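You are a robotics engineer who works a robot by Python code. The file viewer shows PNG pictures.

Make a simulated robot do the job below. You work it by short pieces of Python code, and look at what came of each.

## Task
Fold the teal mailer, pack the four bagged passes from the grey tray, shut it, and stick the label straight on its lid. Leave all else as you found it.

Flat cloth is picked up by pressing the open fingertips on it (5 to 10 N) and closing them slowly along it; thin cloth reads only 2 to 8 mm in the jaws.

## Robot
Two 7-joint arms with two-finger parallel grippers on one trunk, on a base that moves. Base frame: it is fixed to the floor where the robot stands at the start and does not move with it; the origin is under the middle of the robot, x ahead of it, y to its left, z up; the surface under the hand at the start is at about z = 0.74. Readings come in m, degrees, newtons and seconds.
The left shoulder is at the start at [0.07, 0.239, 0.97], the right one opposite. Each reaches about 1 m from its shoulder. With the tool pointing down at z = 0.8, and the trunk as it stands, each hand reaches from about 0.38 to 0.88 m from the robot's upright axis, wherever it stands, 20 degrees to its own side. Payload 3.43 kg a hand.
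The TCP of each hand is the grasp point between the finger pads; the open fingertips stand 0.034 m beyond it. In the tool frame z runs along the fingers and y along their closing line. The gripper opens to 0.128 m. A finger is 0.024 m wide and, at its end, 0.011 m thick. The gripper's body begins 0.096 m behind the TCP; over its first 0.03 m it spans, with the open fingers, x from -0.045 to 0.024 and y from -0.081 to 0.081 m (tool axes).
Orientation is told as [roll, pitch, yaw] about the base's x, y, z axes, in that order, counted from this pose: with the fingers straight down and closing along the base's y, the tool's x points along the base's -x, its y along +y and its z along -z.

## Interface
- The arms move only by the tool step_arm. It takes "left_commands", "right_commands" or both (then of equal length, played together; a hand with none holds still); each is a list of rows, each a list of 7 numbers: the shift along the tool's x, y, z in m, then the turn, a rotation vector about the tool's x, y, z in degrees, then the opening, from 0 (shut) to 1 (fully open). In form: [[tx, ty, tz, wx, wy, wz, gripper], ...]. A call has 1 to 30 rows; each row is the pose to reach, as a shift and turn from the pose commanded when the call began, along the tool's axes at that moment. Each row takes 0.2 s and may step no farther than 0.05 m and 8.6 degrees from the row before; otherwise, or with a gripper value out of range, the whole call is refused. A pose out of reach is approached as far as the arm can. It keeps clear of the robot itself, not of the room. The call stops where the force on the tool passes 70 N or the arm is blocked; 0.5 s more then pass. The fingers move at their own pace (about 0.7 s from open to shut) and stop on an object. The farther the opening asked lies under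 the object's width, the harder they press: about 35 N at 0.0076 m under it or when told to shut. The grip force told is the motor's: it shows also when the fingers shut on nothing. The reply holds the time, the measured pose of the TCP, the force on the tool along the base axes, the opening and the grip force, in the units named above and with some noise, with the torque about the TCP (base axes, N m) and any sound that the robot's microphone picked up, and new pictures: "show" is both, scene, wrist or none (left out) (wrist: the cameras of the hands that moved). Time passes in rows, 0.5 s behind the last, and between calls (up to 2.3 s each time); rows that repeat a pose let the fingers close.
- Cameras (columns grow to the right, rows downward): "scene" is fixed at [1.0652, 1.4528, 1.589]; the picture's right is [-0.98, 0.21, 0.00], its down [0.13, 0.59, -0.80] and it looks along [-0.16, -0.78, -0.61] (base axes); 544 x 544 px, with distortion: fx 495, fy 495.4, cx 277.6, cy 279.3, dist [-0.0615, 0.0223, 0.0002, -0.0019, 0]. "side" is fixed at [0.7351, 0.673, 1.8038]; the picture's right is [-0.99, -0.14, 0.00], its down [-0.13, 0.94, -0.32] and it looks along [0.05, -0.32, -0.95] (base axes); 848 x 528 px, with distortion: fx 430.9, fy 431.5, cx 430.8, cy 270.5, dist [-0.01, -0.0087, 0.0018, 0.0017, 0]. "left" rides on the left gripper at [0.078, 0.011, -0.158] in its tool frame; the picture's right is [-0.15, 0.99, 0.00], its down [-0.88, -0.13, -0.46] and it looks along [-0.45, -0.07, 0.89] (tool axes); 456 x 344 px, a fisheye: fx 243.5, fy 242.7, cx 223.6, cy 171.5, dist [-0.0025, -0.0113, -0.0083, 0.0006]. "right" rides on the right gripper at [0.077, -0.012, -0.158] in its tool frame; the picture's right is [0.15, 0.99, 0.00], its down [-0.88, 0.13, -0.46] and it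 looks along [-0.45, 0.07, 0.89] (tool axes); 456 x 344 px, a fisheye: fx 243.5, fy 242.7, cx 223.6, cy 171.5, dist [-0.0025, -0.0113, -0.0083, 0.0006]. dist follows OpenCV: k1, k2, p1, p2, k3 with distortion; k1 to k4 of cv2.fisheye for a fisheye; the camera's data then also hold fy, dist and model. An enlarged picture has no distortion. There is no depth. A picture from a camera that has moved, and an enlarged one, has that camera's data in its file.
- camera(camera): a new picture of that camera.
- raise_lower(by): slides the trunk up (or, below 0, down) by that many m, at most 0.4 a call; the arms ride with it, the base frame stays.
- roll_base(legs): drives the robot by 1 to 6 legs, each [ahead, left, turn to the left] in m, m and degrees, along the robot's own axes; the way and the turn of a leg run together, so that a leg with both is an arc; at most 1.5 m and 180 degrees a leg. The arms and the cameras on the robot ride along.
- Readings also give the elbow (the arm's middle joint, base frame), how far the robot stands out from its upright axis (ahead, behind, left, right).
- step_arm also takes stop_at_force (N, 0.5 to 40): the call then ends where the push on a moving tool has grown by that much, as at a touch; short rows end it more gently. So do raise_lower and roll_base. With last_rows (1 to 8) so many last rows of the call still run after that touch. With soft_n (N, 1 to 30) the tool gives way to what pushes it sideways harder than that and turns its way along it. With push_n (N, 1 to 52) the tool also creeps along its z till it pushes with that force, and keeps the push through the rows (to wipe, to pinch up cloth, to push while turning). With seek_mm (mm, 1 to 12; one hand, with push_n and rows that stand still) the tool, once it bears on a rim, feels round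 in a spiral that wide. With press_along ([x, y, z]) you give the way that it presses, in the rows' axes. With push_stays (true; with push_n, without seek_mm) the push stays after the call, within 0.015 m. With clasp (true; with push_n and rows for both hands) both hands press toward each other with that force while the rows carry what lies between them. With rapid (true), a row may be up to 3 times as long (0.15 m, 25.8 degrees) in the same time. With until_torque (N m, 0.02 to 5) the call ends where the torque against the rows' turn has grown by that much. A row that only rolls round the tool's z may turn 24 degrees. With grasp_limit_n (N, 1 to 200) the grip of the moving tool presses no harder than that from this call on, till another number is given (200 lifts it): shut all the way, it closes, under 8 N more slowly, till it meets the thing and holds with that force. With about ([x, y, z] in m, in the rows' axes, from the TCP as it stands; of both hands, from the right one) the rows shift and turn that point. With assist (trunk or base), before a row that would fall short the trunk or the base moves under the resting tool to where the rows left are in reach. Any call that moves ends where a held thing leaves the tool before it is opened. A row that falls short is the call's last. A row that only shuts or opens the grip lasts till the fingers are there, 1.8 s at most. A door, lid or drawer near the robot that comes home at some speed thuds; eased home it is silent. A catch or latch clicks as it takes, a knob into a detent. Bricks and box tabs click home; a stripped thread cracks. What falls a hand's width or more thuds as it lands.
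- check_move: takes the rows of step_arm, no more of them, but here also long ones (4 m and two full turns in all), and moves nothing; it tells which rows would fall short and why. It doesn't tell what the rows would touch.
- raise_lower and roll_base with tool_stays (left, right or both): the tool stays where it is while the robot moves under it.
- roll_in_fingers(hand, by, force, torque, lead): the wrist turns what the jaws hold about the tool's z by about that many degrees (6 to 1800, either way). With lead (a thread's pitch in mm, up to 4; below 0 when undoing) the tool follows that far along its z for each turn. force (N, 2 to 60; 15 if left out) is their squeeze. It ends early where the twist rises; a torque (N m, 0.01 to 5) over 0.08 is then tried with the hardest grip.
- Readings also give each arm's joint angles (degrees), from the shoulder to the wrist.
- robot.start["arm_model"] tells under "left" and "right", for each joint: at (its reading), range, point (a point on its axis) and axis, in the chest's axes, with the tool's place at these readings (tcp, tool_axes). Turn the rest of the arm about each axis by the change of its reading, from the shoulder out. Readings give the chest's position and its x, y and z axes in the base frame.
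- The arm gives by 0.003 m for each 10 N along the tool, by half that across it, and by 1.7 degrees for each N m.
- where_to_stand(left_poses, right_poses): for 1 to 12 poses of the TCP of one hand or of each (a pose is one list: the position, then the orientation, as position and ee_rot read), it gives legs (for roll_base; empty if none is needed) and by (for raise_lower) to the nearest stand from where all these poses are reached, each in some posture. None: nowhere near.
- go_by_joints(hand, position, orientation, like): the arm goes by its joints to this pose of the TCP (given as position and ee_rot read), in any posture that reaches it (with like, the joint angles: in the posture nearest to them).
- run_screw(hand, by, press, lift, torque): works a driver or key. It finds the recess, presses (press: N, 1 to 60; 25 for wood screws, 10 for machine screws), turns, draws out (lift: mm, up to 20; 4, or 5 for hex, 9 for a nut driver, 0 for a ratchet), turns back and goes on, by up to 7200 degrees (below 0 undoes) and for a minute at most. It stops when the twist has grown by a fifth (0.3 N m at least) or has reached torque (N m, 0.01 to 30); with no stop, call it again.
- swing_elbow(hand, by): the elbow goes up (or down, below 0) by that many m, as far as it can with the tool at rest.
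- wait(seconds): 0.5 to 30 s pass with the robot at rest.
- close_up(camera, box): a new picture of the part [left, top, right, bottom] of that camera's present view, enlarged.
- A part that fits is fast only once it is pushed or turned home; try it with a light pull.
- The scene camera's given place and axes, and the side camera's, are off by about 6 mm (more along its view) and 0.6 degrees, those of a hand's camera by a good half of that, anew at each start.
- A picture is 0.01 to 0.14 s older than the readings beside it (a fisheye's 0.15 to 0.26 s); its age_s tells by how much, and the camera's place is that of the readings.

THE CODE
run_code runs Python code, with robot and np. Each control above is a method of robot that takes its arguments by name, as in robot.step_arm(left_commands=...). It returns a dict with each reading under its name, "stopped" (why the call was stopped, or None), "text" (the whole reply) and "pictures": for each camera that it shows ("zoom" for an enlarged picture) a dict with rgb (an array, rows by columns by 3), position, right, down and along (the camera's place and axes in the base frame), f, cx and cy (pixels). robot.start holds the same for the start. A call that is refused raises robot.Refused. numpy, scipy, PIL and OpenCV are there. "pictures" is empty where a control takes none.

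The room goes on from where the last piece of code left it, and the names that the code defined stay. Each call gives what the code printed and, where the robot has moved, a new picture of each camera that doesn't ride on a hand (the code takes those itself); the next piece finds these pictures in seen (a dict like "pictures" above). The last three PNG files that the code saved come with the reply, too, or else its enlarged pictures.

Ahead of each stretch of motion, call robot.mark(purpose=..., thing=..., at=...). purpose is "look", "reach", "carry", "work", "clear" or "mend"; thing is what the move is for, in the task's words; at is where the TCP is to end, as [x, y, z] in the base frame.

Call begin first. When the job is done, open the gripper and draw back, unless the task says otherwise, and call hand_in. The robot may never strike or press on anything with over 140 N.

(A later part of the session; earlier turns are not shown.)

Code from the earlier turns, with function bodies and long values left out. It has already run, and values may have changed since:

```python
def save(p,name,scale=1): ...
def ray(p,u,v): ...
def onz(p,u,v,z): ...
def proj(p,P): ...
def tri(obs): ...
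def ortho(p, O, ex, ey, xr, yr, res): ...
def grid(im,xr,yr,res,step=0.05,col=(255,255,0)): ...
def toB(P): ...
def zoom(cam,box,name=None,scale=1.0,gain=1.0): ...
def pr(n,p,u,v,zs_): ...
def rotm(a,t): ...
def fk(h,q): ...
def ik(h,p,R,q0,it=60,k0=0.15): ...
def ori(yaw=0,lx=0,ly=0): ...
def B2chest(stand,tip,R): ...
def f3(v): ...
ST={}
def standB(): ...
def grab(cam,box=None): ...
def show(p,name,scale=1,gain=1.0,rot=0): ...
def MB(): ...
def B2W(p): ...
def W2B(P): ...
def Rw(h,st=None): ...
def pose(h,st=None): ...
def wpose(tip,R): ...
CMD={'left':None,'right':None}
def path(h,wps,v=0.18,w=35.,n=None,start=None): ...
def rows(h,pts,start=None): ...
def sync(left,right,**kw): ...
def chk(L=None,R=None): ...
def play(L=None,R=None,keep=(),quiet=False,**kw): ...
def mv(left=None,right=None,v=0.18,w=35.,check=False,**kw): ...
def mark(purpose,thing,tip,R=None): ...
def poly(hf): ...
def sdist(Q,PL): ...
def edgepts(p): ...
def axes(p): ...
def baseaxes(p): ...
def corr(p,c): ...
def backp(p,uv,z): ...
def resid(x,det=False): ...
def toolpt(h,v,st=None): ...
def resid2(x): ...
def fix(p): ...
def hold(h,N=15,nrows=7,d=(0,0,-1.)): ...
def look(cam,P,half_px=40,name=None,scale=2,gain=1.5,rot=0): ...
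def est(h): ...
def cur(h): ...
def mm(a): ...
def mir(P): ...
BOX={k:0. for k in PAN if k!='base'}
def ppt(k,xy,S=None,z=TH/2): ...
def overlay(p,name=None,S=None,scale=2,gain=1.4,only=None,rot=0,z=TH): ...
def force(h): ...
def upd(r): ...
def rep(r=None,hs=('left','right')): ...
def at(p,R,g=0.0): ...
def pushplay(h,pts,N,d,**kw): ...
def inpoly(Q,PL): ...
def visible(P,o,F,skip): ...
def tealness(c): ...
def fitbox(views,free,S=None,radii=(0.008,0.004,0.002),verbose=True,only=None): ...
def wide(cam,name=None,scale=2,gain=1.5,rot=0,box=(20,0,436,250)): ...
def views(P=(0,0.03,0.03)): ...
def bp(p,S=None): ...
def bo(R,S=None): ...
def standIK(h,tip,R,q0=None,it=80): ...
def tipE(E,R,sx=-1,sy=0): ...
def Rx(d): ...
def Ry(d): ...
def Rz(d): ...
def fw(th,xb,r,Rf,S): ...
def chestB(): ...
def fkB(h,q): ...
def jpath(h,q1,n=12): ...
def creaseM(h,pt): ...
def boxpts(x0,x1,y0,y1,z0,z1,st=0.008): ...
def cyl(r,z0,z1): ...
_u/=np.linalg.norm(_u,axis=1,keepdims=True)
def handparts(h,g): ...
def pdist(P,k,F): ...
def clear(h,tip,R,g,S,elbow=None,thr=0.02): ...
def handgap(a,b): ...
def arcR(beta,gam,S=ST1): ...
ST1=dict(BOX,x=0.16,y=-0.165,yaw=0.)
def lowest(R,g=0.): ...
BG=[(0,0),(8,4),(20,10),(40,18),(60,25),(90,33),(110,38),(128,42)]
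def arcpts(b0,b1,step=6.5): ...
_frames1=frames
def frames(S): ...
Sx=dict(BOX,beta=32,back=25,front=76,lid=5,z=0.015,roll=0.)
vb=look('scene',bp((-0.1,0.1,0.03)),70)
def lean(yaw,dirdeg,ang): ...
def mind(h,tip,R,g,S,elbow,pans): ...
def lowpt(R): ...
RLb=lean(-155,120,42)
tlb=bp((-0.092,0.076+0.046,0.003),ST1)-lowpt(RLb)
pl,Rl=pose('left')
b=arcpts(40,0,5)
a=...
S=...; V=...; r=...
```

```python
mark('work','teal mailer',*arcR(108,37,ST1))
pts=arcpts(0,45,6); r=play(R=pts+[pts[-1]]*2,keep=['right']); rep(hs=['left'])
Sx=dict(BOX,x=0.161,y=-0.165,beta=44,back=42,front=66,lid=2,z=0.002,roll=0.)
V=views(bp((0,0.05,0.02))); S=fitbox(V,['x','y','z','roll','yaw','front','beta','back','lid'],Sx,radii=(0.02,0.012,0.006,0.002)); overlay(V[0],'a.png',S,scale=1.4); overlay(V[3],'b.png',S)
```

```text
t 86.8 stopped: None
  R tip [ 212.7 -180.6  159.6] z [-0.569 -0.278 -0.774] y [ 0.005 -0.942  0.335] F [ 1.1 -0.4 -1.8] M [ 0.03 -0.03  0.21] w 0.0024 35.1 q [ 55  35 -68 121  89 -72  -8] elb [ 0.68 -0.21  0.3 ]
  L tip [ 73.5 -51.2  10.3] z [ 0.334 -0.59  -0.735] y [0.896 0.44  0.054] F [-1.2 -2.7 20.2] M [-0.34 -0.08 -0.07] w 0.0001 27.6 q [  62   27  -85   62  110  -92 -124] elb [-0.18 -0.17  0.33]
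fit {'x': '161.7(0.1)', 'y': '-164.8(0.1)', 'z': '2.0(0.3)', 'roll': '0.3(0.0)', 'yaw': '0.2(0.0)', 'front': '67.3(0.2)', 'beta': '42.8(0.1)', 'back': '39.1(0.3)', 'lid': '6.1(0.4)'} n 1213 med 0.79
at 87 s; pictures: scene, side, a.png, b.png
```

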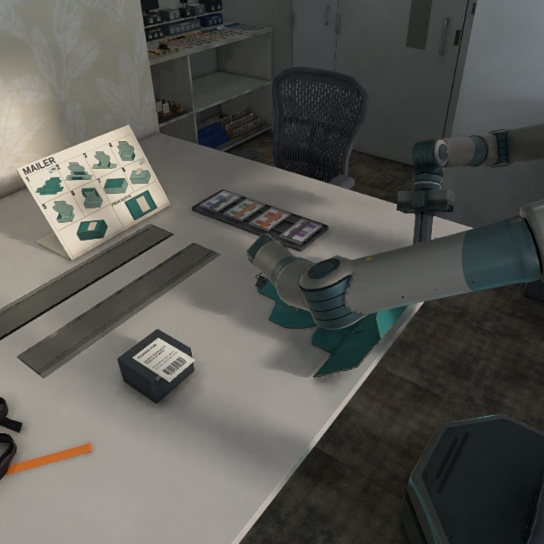

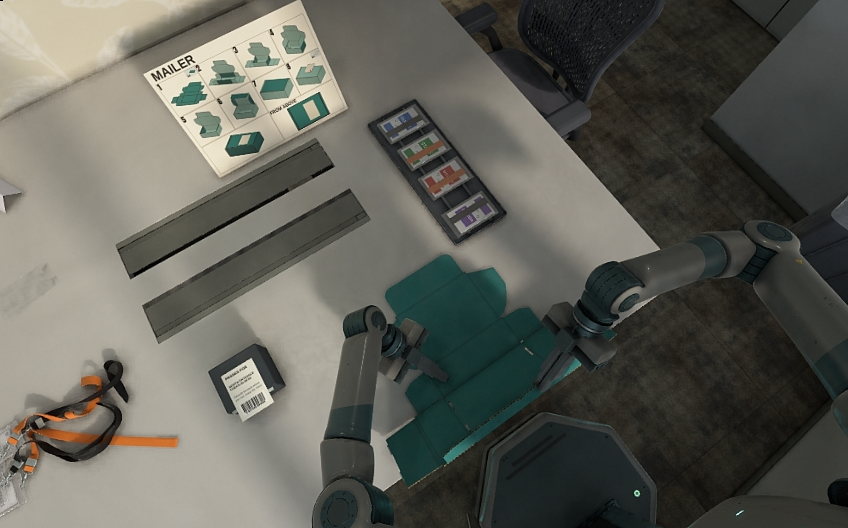

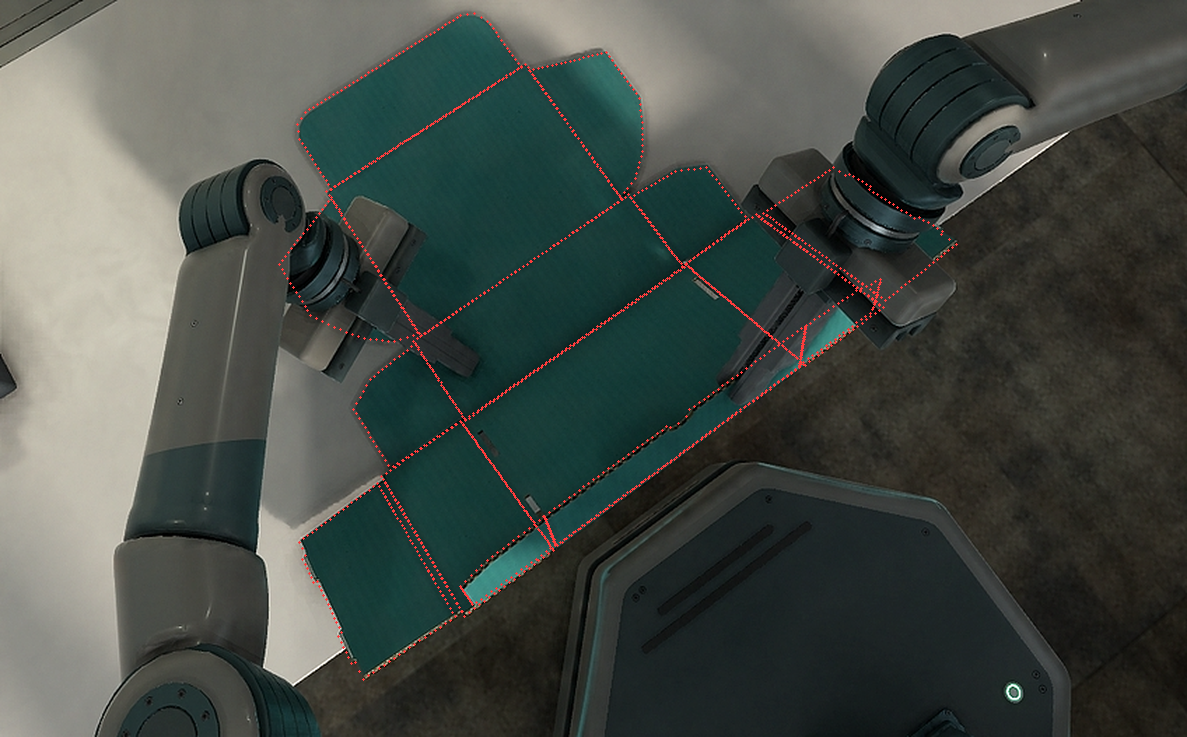

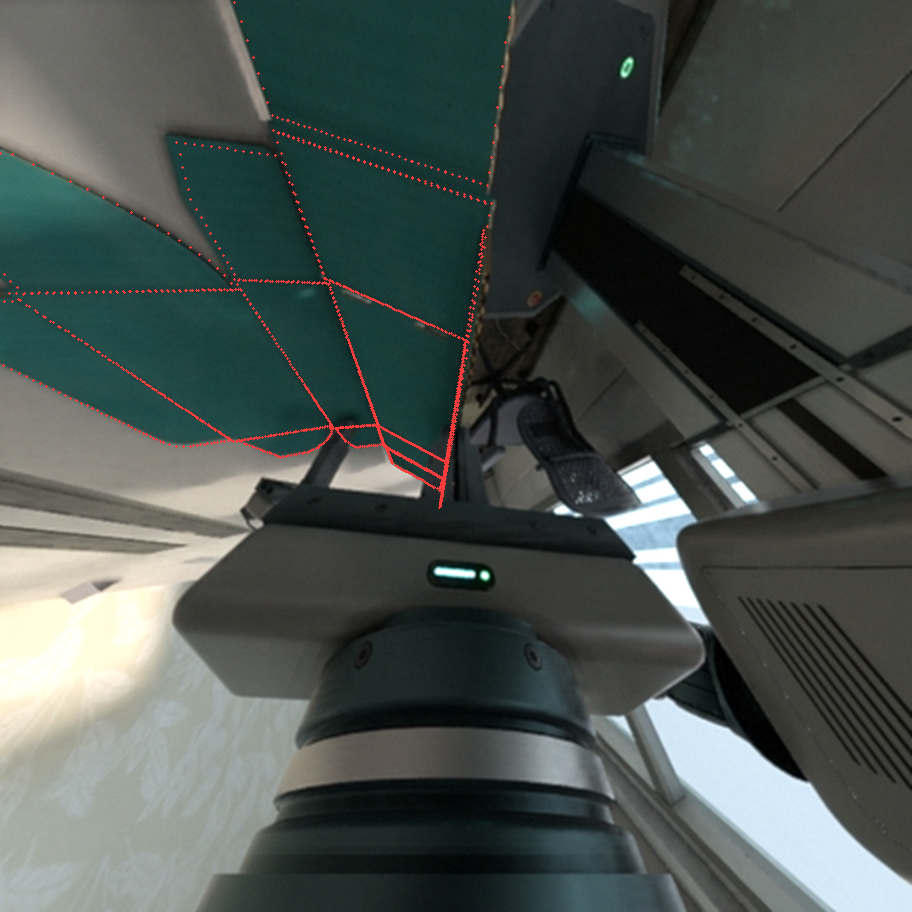

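```python
pts=arcpts(45,111,6.5); r=play(R=pts+[pts[-1]]*2,keep=['right']); rep(hs=['left'])
Sx=dict(S,beta=110,back=108,front=19,lid=3)
V=views(bp((0,0.07,0.05))); S=fitbox(V,['x','y','z','yaw','front','beta','back','lid'],Sx,radii=(0.012,0.006,0.002)); overlay(V[0],'a.png',S,scale=1.4); overlay(V[3],'b.png',S)
tr,Rr=pose('right'); print('front crease M',creaseM('right',ppt('front',(0.05,-0.076),S)))
```

```text
t 89.7 stopped: None
  R tip [211.4  -4.  190.2] z [-0.57  -0.515 -0.64 ] y [ 0.007 -0.782  0.623] F [0.1 0.5 6.4] M [-0.45  0.02  0.52] w 0.0024 35.1 q [ 65  19 -65  68 112 -93 -31] elb [ 0.57 -0.14  0.35]
  L tip [ 72.9 -50.5  11.2] z [ 0.337 -0.587 -0.736] y [0.896 0.441 0.059] F [-1.1 -1.5 21.1] M [-0.31 -0.1  -0.06] w 0.0001 27.4 q [  62   27  -85   61  110  -92 -124] elb [-0.18 -0.17  0.33]
fit {'x': '163.4(0.2)', 'y': '-164.1(0.1)', 'z': '1.7(0.2)', 'yaw': '0.8(0.0)', 'front': '20.1(0.3)', 'beta': '108.6(0.1)', 'back': '104.4(0.4)', 'lid': '6.9(0.6)'} n 1497 med 0.99
front crease M [-0.1456 -0.0877  0.5251]
at 90 s; pictures: scene, side, a.png, b.png
```

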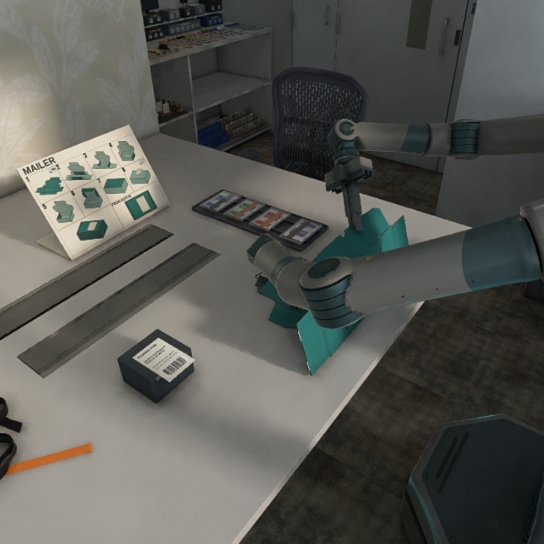

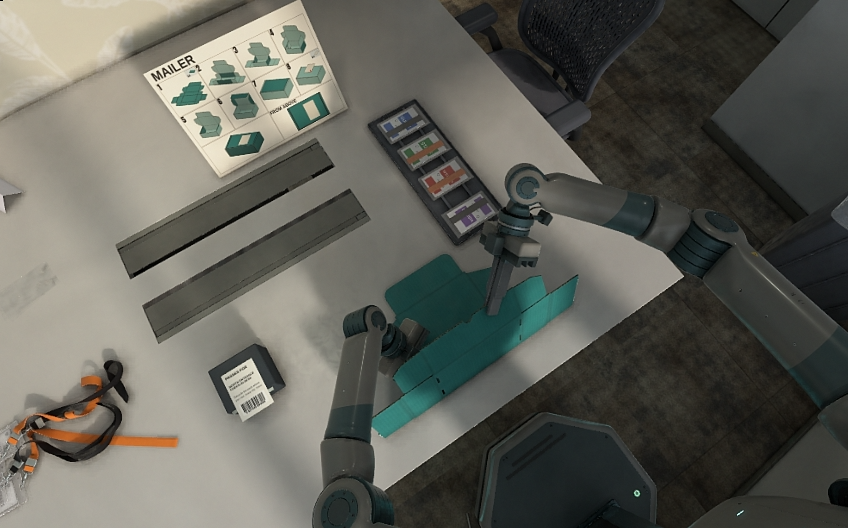

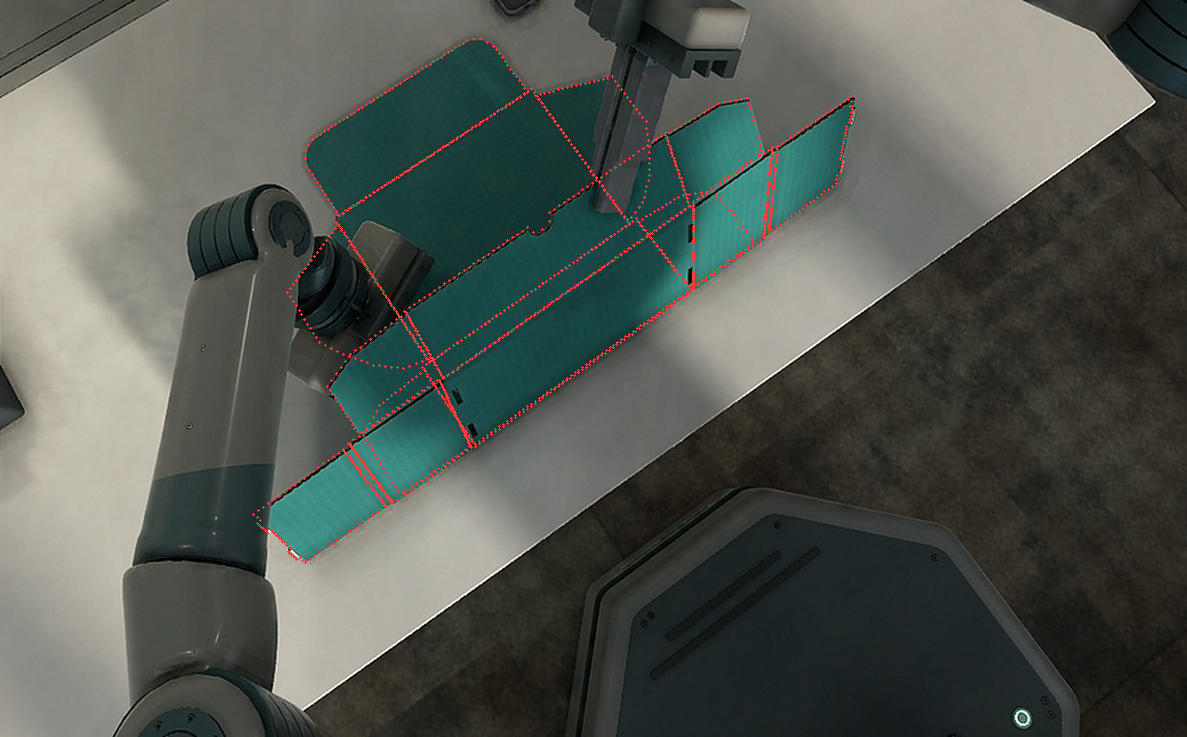

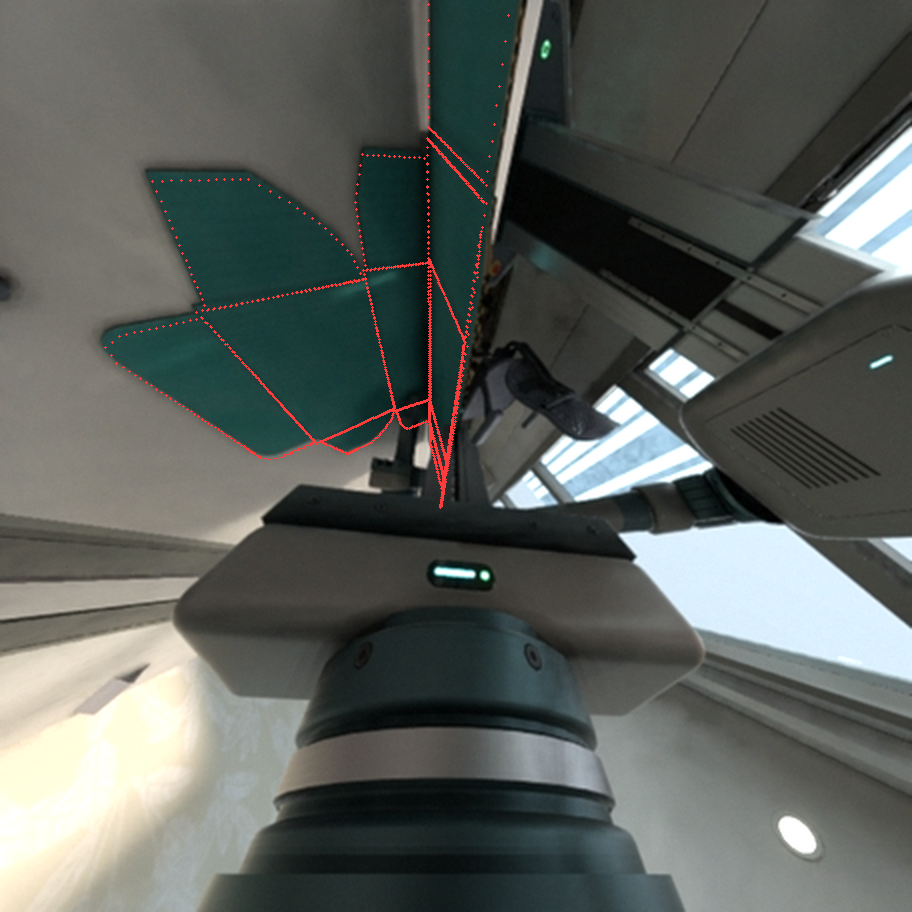

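```python
pts=arcpts(111,70,7); r=play(R=pts,keep=['right'])
pl,Rl=pose('left')
RLe=ori(-100,-52,8); tle=bp((-0.225,0.15,0.05),ST1)
mark('clear','teal mailer',tle,RLe)
Sx=dict(ST1,beta=70,back=68,front=48)
a=path('left',[(pl+[-0.005,0.01,0.025],Rl,0.0,0.1),(tle,RLe,0.0)],v=0.15,w=40)
print([clear('left',*a[i],Sx) for i in range(1,len(a),2)])
r=chk(a)
r=play(L=a)
mark('work','teal mailer',*arcR(0,0,ST1))
pts=[(*arcR(be,ga,ST1),0.0) for be,ga in zip(np.linspace(70,0,12)[1:],np.linspace(27.7,34,12)[1:])]
pts+=[(*arcR(0,ga,ST1),0.0) for ga in(35,35,28,21,14,7,2,0,0,0)]
r=chk(R=pts)
r=play(R=pts,keep=['right'])
Sx=dict(BOX,x=0.161,y=-0.165,back=70,lid=3,front=90)
V=views(bp((0,0.07,0.05))); S=fitbox(V,['x','y','yaw','front','back','lid'],Sx,radii=(0.03,0.015,0.006,0.002)); overlay(V[0],'a.png',S,scale=1.4); overlay(V[2],'b.png',S)
print('front crease M',creaseM('right',ppt('front',(0.05,-0.076),S)))
```

```text
t 91.5 stopped: None
  R tip [ 212.5 -117.5  191.8] z [-0.574 -0.38  -0.725] y [ 0.    -0.886  0.464] F [-0.4 -0.6  0.1] M [-0.11  0.13  0.33] w 0.0024 35.0 q [ 60  31 -66 105 103 -79 -15] elb [ 0.66 -0.18  0.33]
[[], [], [], []]
check: every row is in reach
t 93.8 stopped: None
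  L tip [-68.7 -13.8  46.1] z [ 0.781 -0.117 -0.614] y [0.163 0.986 0.018] F [ 1.5 -0.7 -0.9] M [-0.03 -0.    0.03] w 0.0001 27.5 q [  51   53  -72   72  128  -71 -102] elb [-0.34 -0.29  0.34]
check: every row is in reach
t 98.6 stopped: None
  R tip [ 212.6 -241.7   57. ] z [-0.575  0.003 -0.818] y [-0.    -1.    -0.003] F [0.6 0.3 2.9] M [ 0.09 -0.   -0.04] w 0.0024 34.6 q [ 39  38 -77 134  49 -66  -4] elb [ 0.7  -0.29  0.24]
fit {'x': '162.3(0.2)', 'y': '-162.3(0.1)', 'yaw': '0.1(0.0)', 'front': '87.8(0.2)', 'back': '37.0(0.3)', 'lid': '55.4(0.6)'} n 965 med 1.02
front crease M [ 0.0553 -0.0091 -0.0316]
at 99 s; pictures: scene, side, a.png, b.png
```

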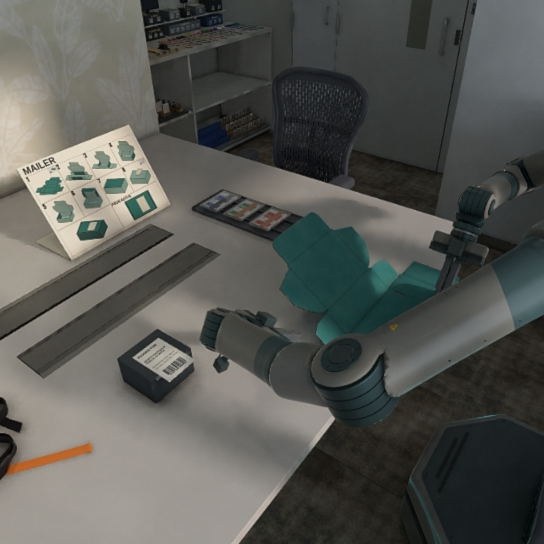

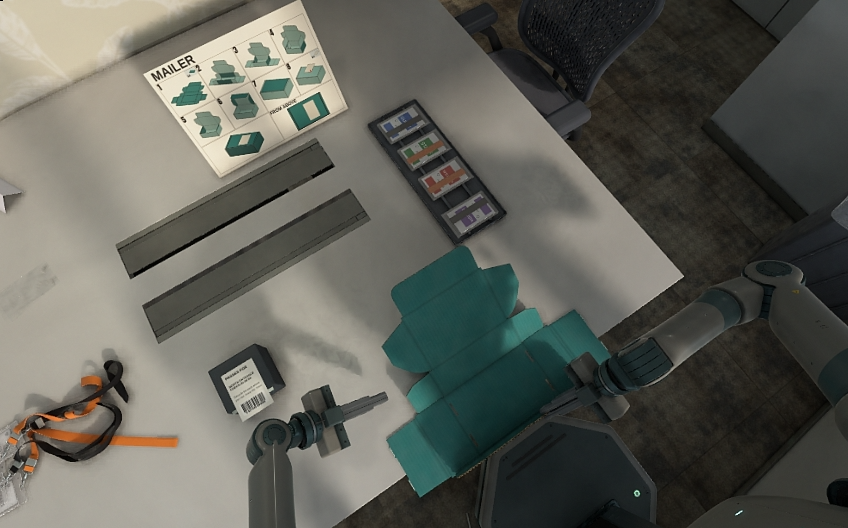

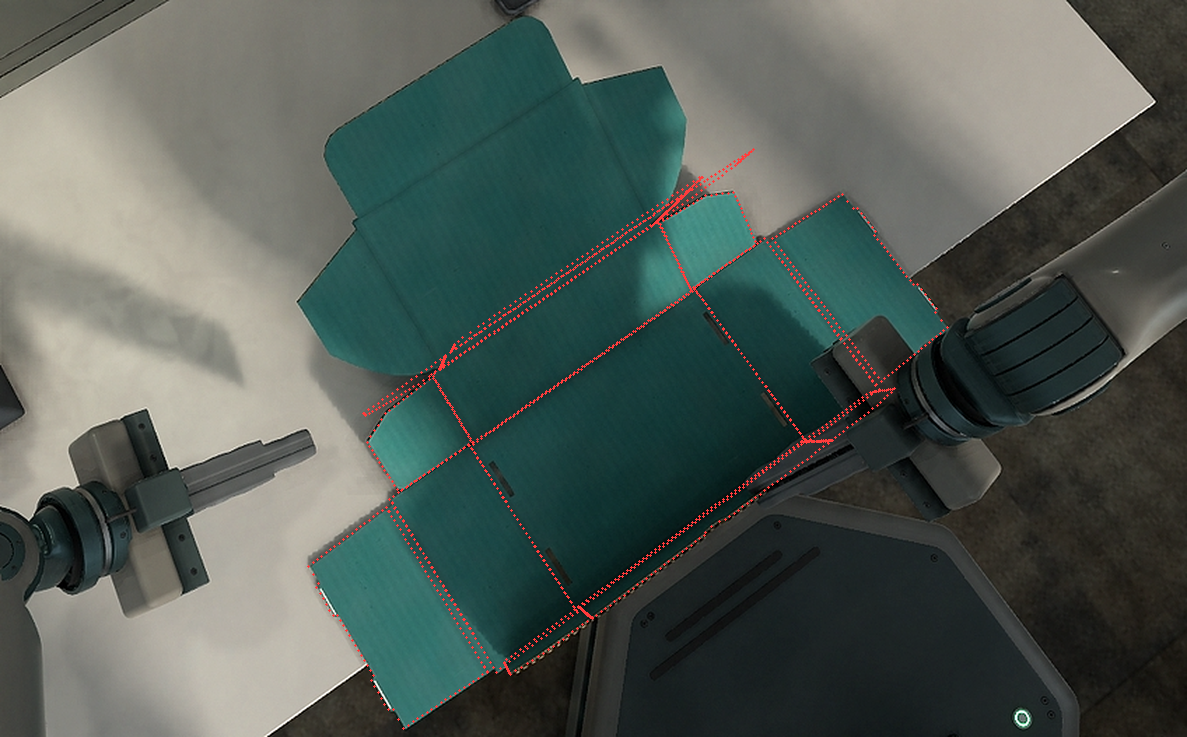

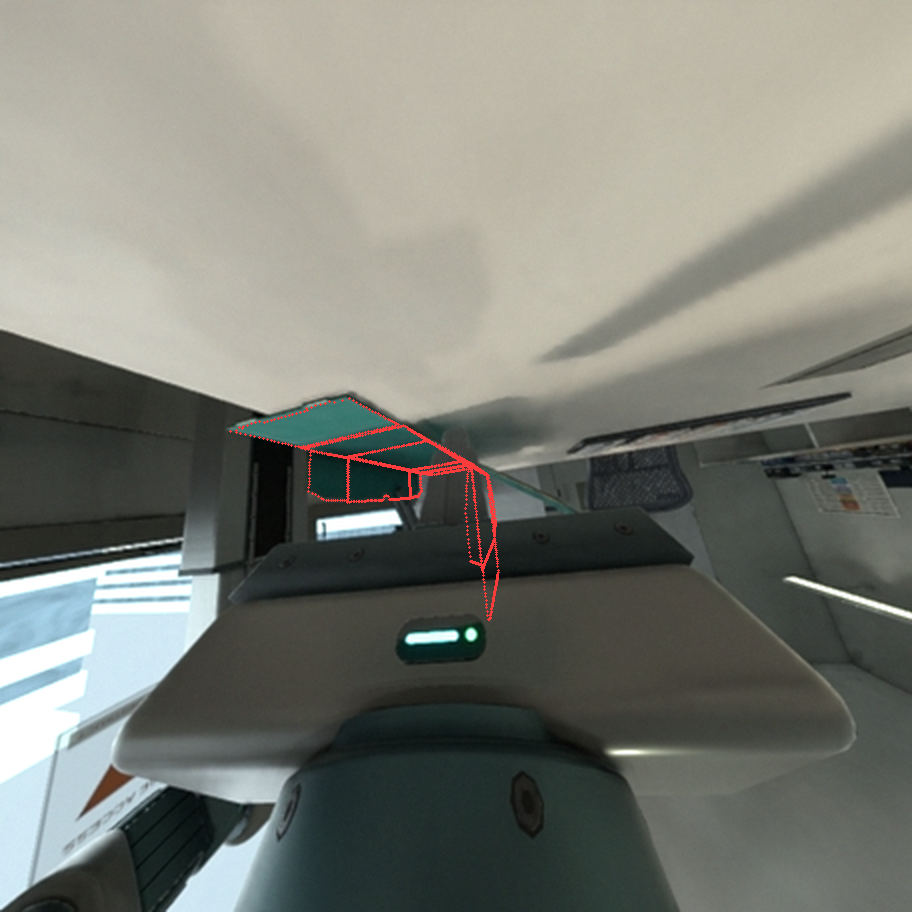

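```python
Sx=dict(S,back=37,lid=0,front=89)
S=fitbox(V,['x','y','yaw','front','back','lid'],Sx,radii=(0.02,0.01,0.005,0.002)); BOX.update(S); overlay(V[0],'a.png',S,scale=1.4)
q=ST['right_joint angles']
for ga in(20,40,52,58,63,-20,-42,-52):
    tr,Rr=arcR(0,ga,ST1); oo=standIK('right',tr,Rr,q); q=oo[0]
    print(ga,clear('right',tr,Rr,0.025,dict(BOX,front=90+ga),oo[3],0.02),oo)
for ba in(135,145,155):
    tr,Rr=arcR(0,-50,ST1); print(ba,clear('right',tr,Rr,0.025,dict(BOX,front=40,back=ba,lid=3),None,0.02))
```

```text
fit {'x': '162.2(0.1)', 'y': '-162.4(0.1)', 'yaw': '0.0(0.0)', 'front': '87.9(0.2)', 'back': '37.2(0.3)', 'lid': '-1.7(0.4)'} n 1296 med 0.92
20 ['finger-front 0'] (array([ 45.,  36., -76., 118.,  80., -64., -13.]), np.float64(0.0), np.float64(0.0), array([ 0.69, -0.26,  0.26]))
40 ['finger-front 0'] (array([ 46.,  31., -74.,  99., 102., -72., -23.]), np.float64(0.0), np.float64(0.0), array([ 0.65, -0.24,  0.25]))
52 ['finger-base 18', 'finger-front 0'] (array([ 45.,  27., -72.,  86., 111., -80., -27.]), np.float64(0.0), np.float64(0.0), array([ 0.63, -0.23,  0.23]))
58 ['finger-base 13', 'finger-front 0', 'body-back 5', 'body-lid 18', 'body-ebR 3', 'body-wR 11', 'body-oR 15', 'wrist-wR 19'] (array([ 44.,  24., -71.,  79., 115., -85., -28.]), np.float64(0.0), np.float64(0.0), array([ 0.61, -0.23,  0.23]))
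63 ['finger-base 9', 'finger-front -1', 'body-base 18', 'body-back -1', 'body-ebR -1', 'body-wR 16', 'body-oR 4', 'body-table 4', 'wrist-wR 0'] (array([ 44.,  22., -70.,  73., 117., -89., -29.]), np.float64(0.0), np.float64(0.0), array([ 0.59, -0.23,  0.22]))
-20 ['finger-front -1'] (array([ 27.,  38., -79., 142.,  18., -70.,  -5.]), np.float64(0.0), np.float64(0.0), array([ 0.7 , -0.35,  0.19]))
-42 ['finger-front -1'] (array([  9.,  38., -80., 141., -18., -63., -14.]), np.float64(0.0), np.float64(0.0), array([ 0.7 , -0.46,  0.16]))
-52 ['finger-front 0'] (array([ -0.,  38., -77., 136., -34., -55., -16.]), np.float64(0.0), np.float64(0.0), array([ 0.7 , -0.51,  0.15]))
135 ['finger-front 0']
145 ['finger-front 0', 'body-tuck 5']
155 ['finger-front 0', 'finger-lid 12', 'finger-tuck -1', 'finger-wR 17', 'body-tuck 11']
at 99 s; pictures: a.png
```

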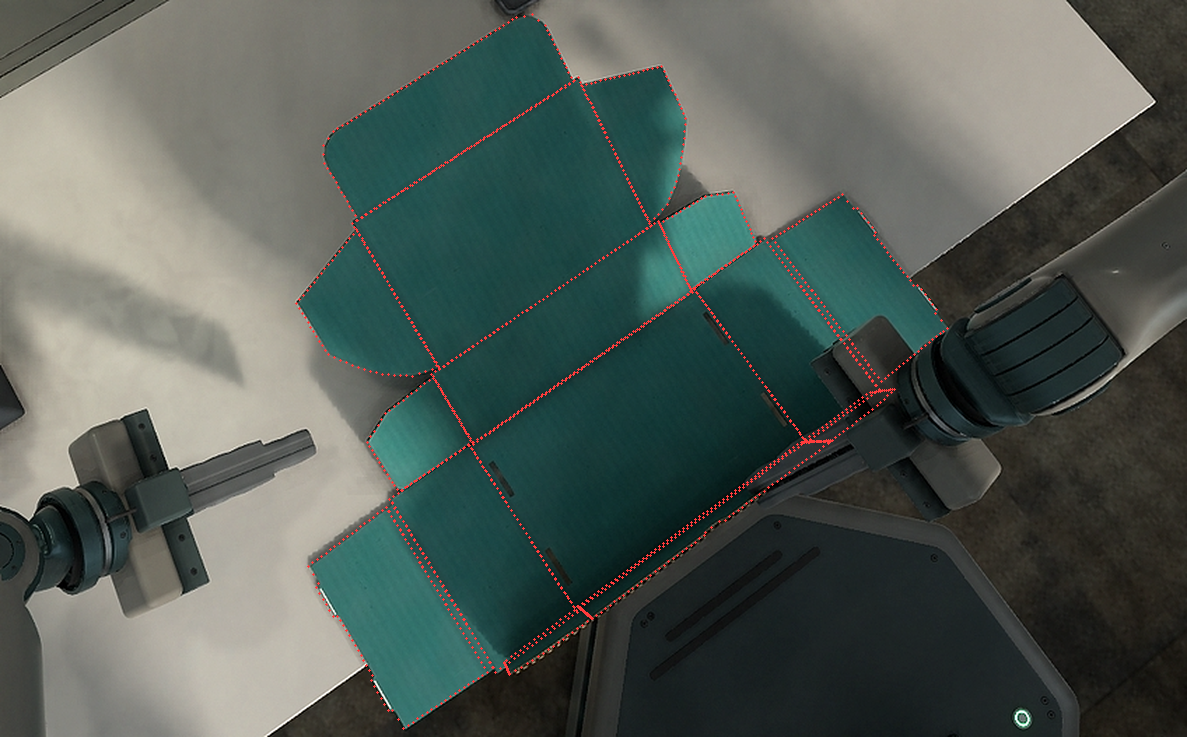

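```python
mark('work','teal mailer',*arcR(0,57,ST1))
def pinchF(ga,S=ST1,dz=0.):
    t,R=arcR(0,ga,S); return (t+[0,0,dz],R,0.0)
pts=[pinchF(ga) for ga in(5,13,21,29,37,44,50,55,57,57,57)]
r=play(R=pts,keep=['right'])
V=views(bp((0,0.03,0.03))); S=fitbox(V,['x','y','yaw','front','back','lid'],dict(BOX,front=145),radii=(0.015,0.006,0.002)); overlay(V[0],'a.png',S,scale=1.4); overlay(V[2],'b.png',S)
print('front crease M',creaseM('right',ppt('front',(0.05,-0.076),S)))
```

```text
t 101.0 stopped: None
  R tip [ 211.1 -197.8   36. ] z [-0.572 -0.683 -0.455] y [ 0.006 -0.557  0.83 ] F [ 3.5 -6.8 20.5] M [ 0.39 -0.1  -0.07] w 0.0033 34.5 q [ 45  26 -73  83 115 -82 -28] elb [ 0.62 -0.23  0.24]
fit {'x': '161.9(0.2)', 'y': '-166.5(0.1)', 'yaw': '0.3(0.0)', 'front': '142.8(0.2)', 'back': '35.3(0.2)', 'lid': '0.4(0.3)'} n 1182 med 1.05
front crease M [ 2.1126 -0.3016 -0.4289]
at 102 s; pictures: scene, side, a.png, b.png
```

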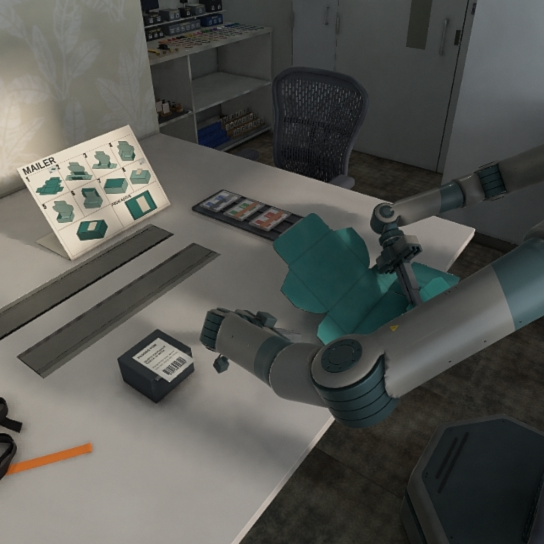

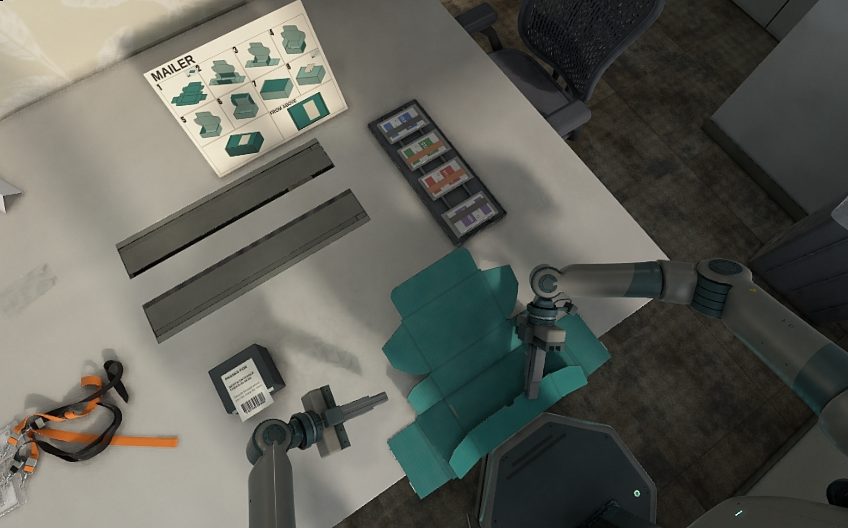

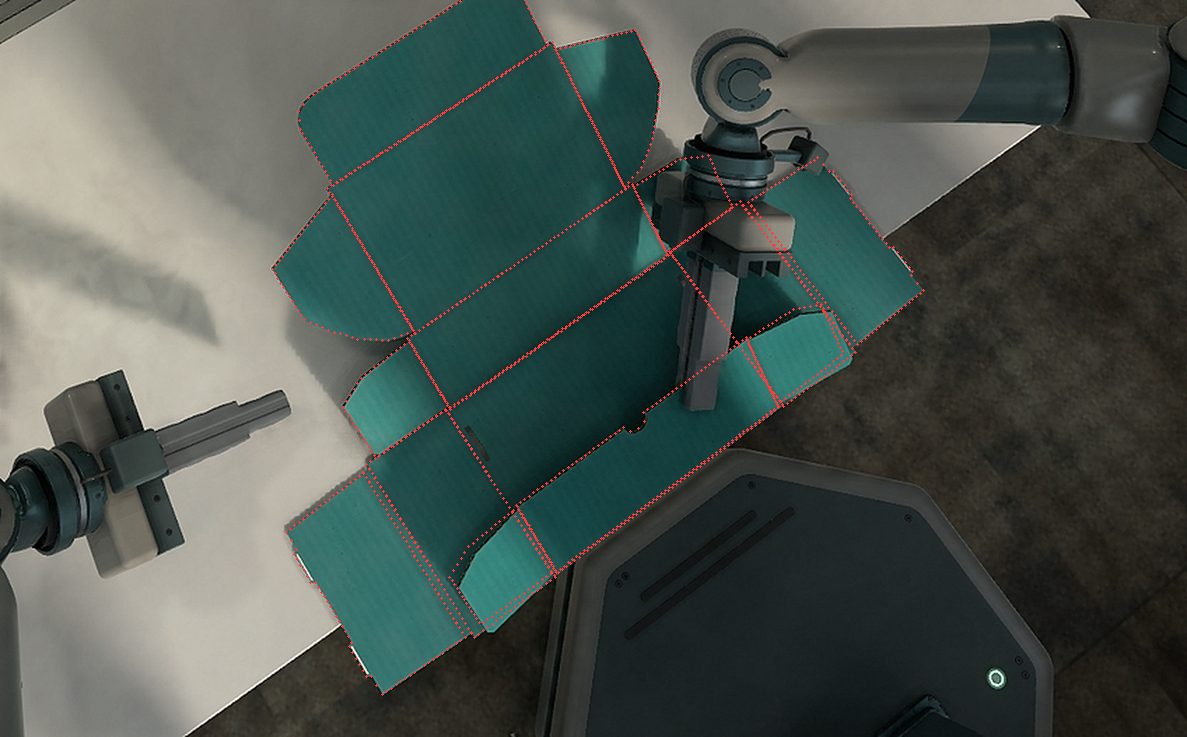

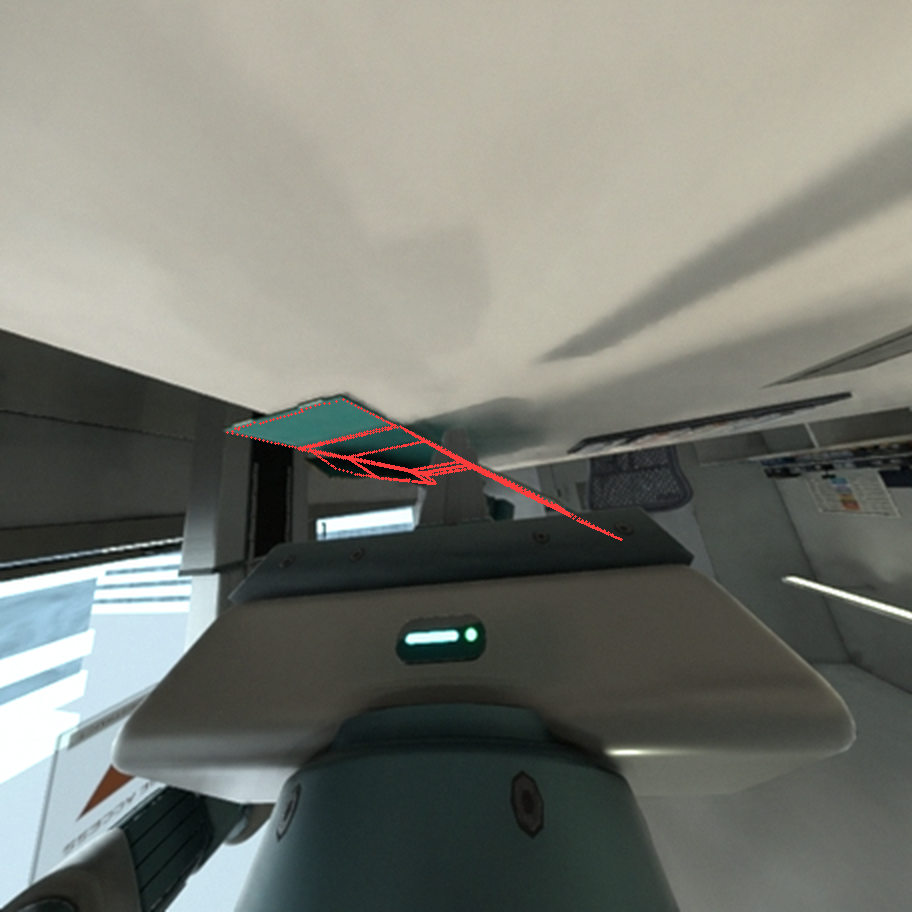

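```python
pts=[pinchF(ga) for ga in(52,45,37,29,21,13,6,1,0,0,0,0)]
r=play(R=pts,keep=['right'])
V=views(bp((0,0.03,0.03))); S=fitbox(V,['x','y','yaw','front','back','lid','efL','efR'],dict(BOX,front=89),radii=(0.015,0.006,0.002)); overlay(V[0],'a.png',S,scale=1.4); overlay(V[2],'b.png',S)
print('front crease M',creaseM('right',ppt('front',(0.05,-0.076),S)))
Rb,tb=frames(S)['base']; print(Rb.T@(pose('right')[0]-tb))
```

```text
t 105.0 stopped: None
  R tip [ 211.8 -241.4   54.8] z [-0.574  0.001 -0.819] y [-0.002 -1.     0.   ] F [-0.2 -0.1  2.3] M [ 0.07 -0.24 -0.03] w 0.0024 35.1 q [ 41  39 -79 134  49 -64  -2] elb [ 0.7  -0.28  0.24]
fit {'x': '161.7(0.1)', 'y': '-159.6(0.1)', 'yaw': '-0.2(0.0)', 'front': '86.3(0.2)', 'back': '43.8(0.3)', 'lid': '-6.6(0.4)', 'efL': '-7.9(0.5)', 'efR': '-10.1(0.5)'} n 1246 med 1.11
front crease M [ 0.0671 -0.2945 -0.0332]
[ 0.0503 -0.0816  0.0548]
at 105 s; pictures: scene, side, a.png, b.png
```

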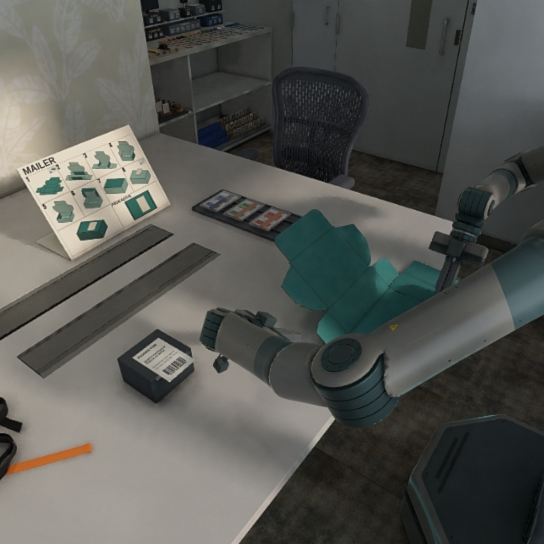

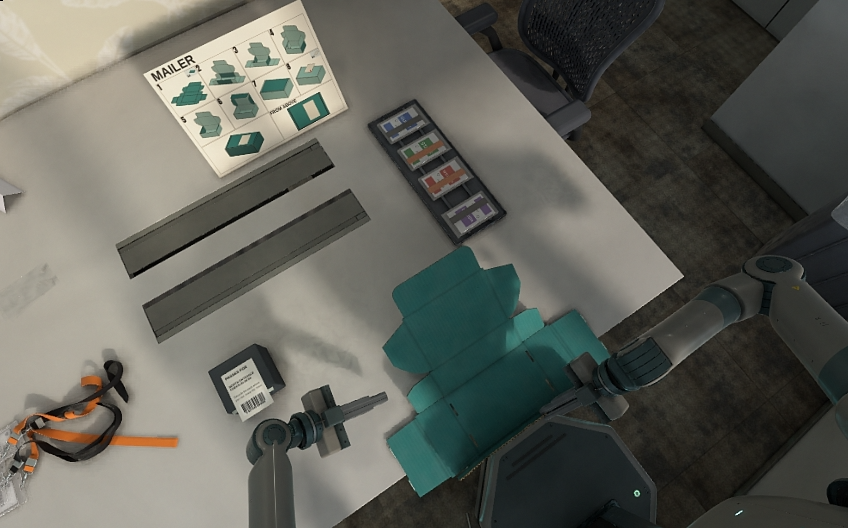

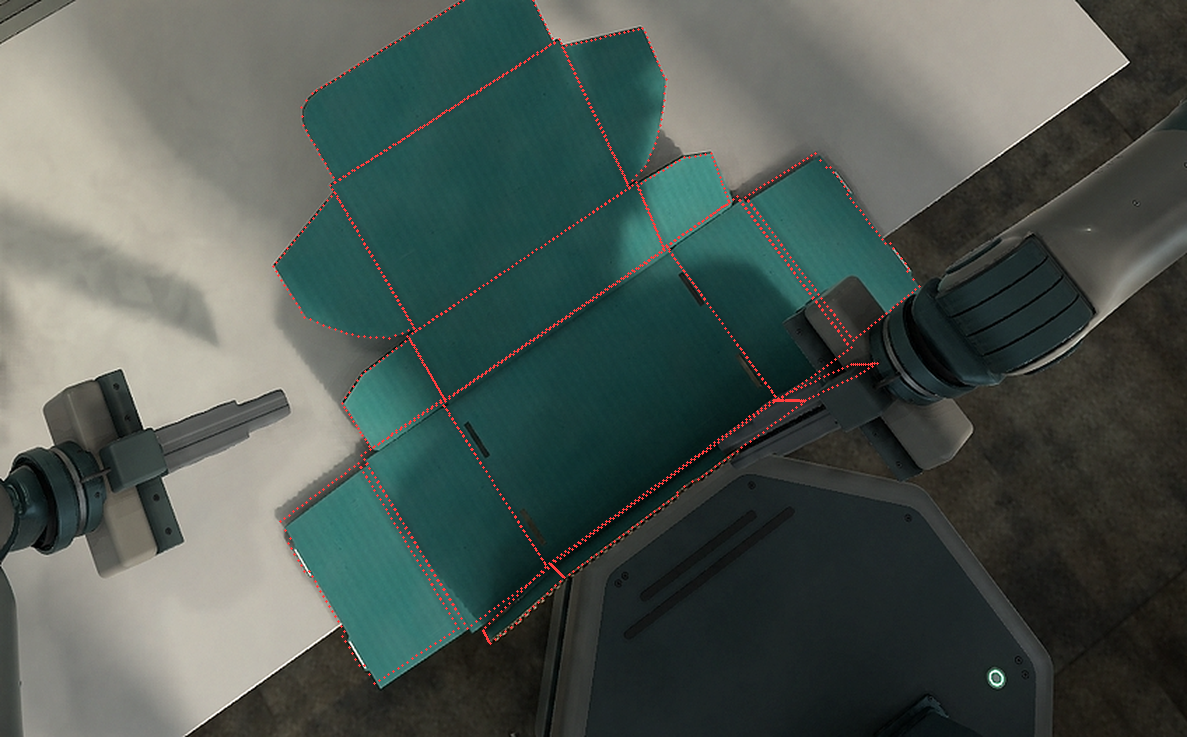

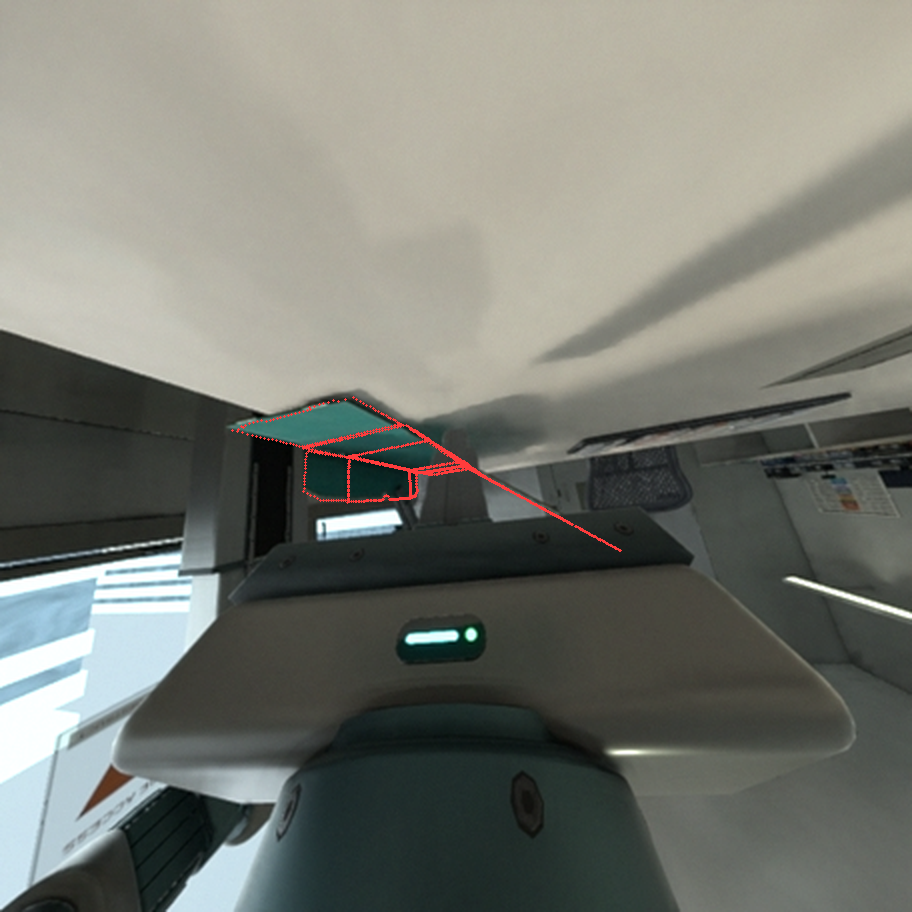

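```python
Sx=dict(S,beta=-2.,z=0.003,roll=0.,back=37,lid=-1,efL=-3,efR=-3,front=91)
v1=look('left',bp((-0.15,-0.076,0.02)),30,'a.png',rot=180,gain=1.8)
v2=look('side',bp((-0.15,-0.076,0.02)),35,'b.png',scale=1.4,gain=1.8)
v3=look('right',bp((0.16,-0.076,0.01)),50,'c.png',gain=1.8)
S=fitbox(V+[v1,v2,v3],['x','y','z','beta','roll','yaw','front','back','lid','efL','efR'],Sx,radii=(0.01,0.005,0.002))
```

```text
fit {'x': '162.1(0.1)', 'y': '-165.8(0.1)', 'z': '7.5(0.2)', 'beta': '-4.2(0.1)', 'roll': '-0.2(0.0)', 'yaw': '-0.1(0.0)', 'front': '94.0(0.2)', 'back': '32.0(0.4)', 'lid': '1.2(0.4)', 'efL': '-6.5(0.3)', 'efR': '-7.3(0.3)'} n 1536 med 0.89
at 105 s; pictures: a.png, b.png, c.png
```

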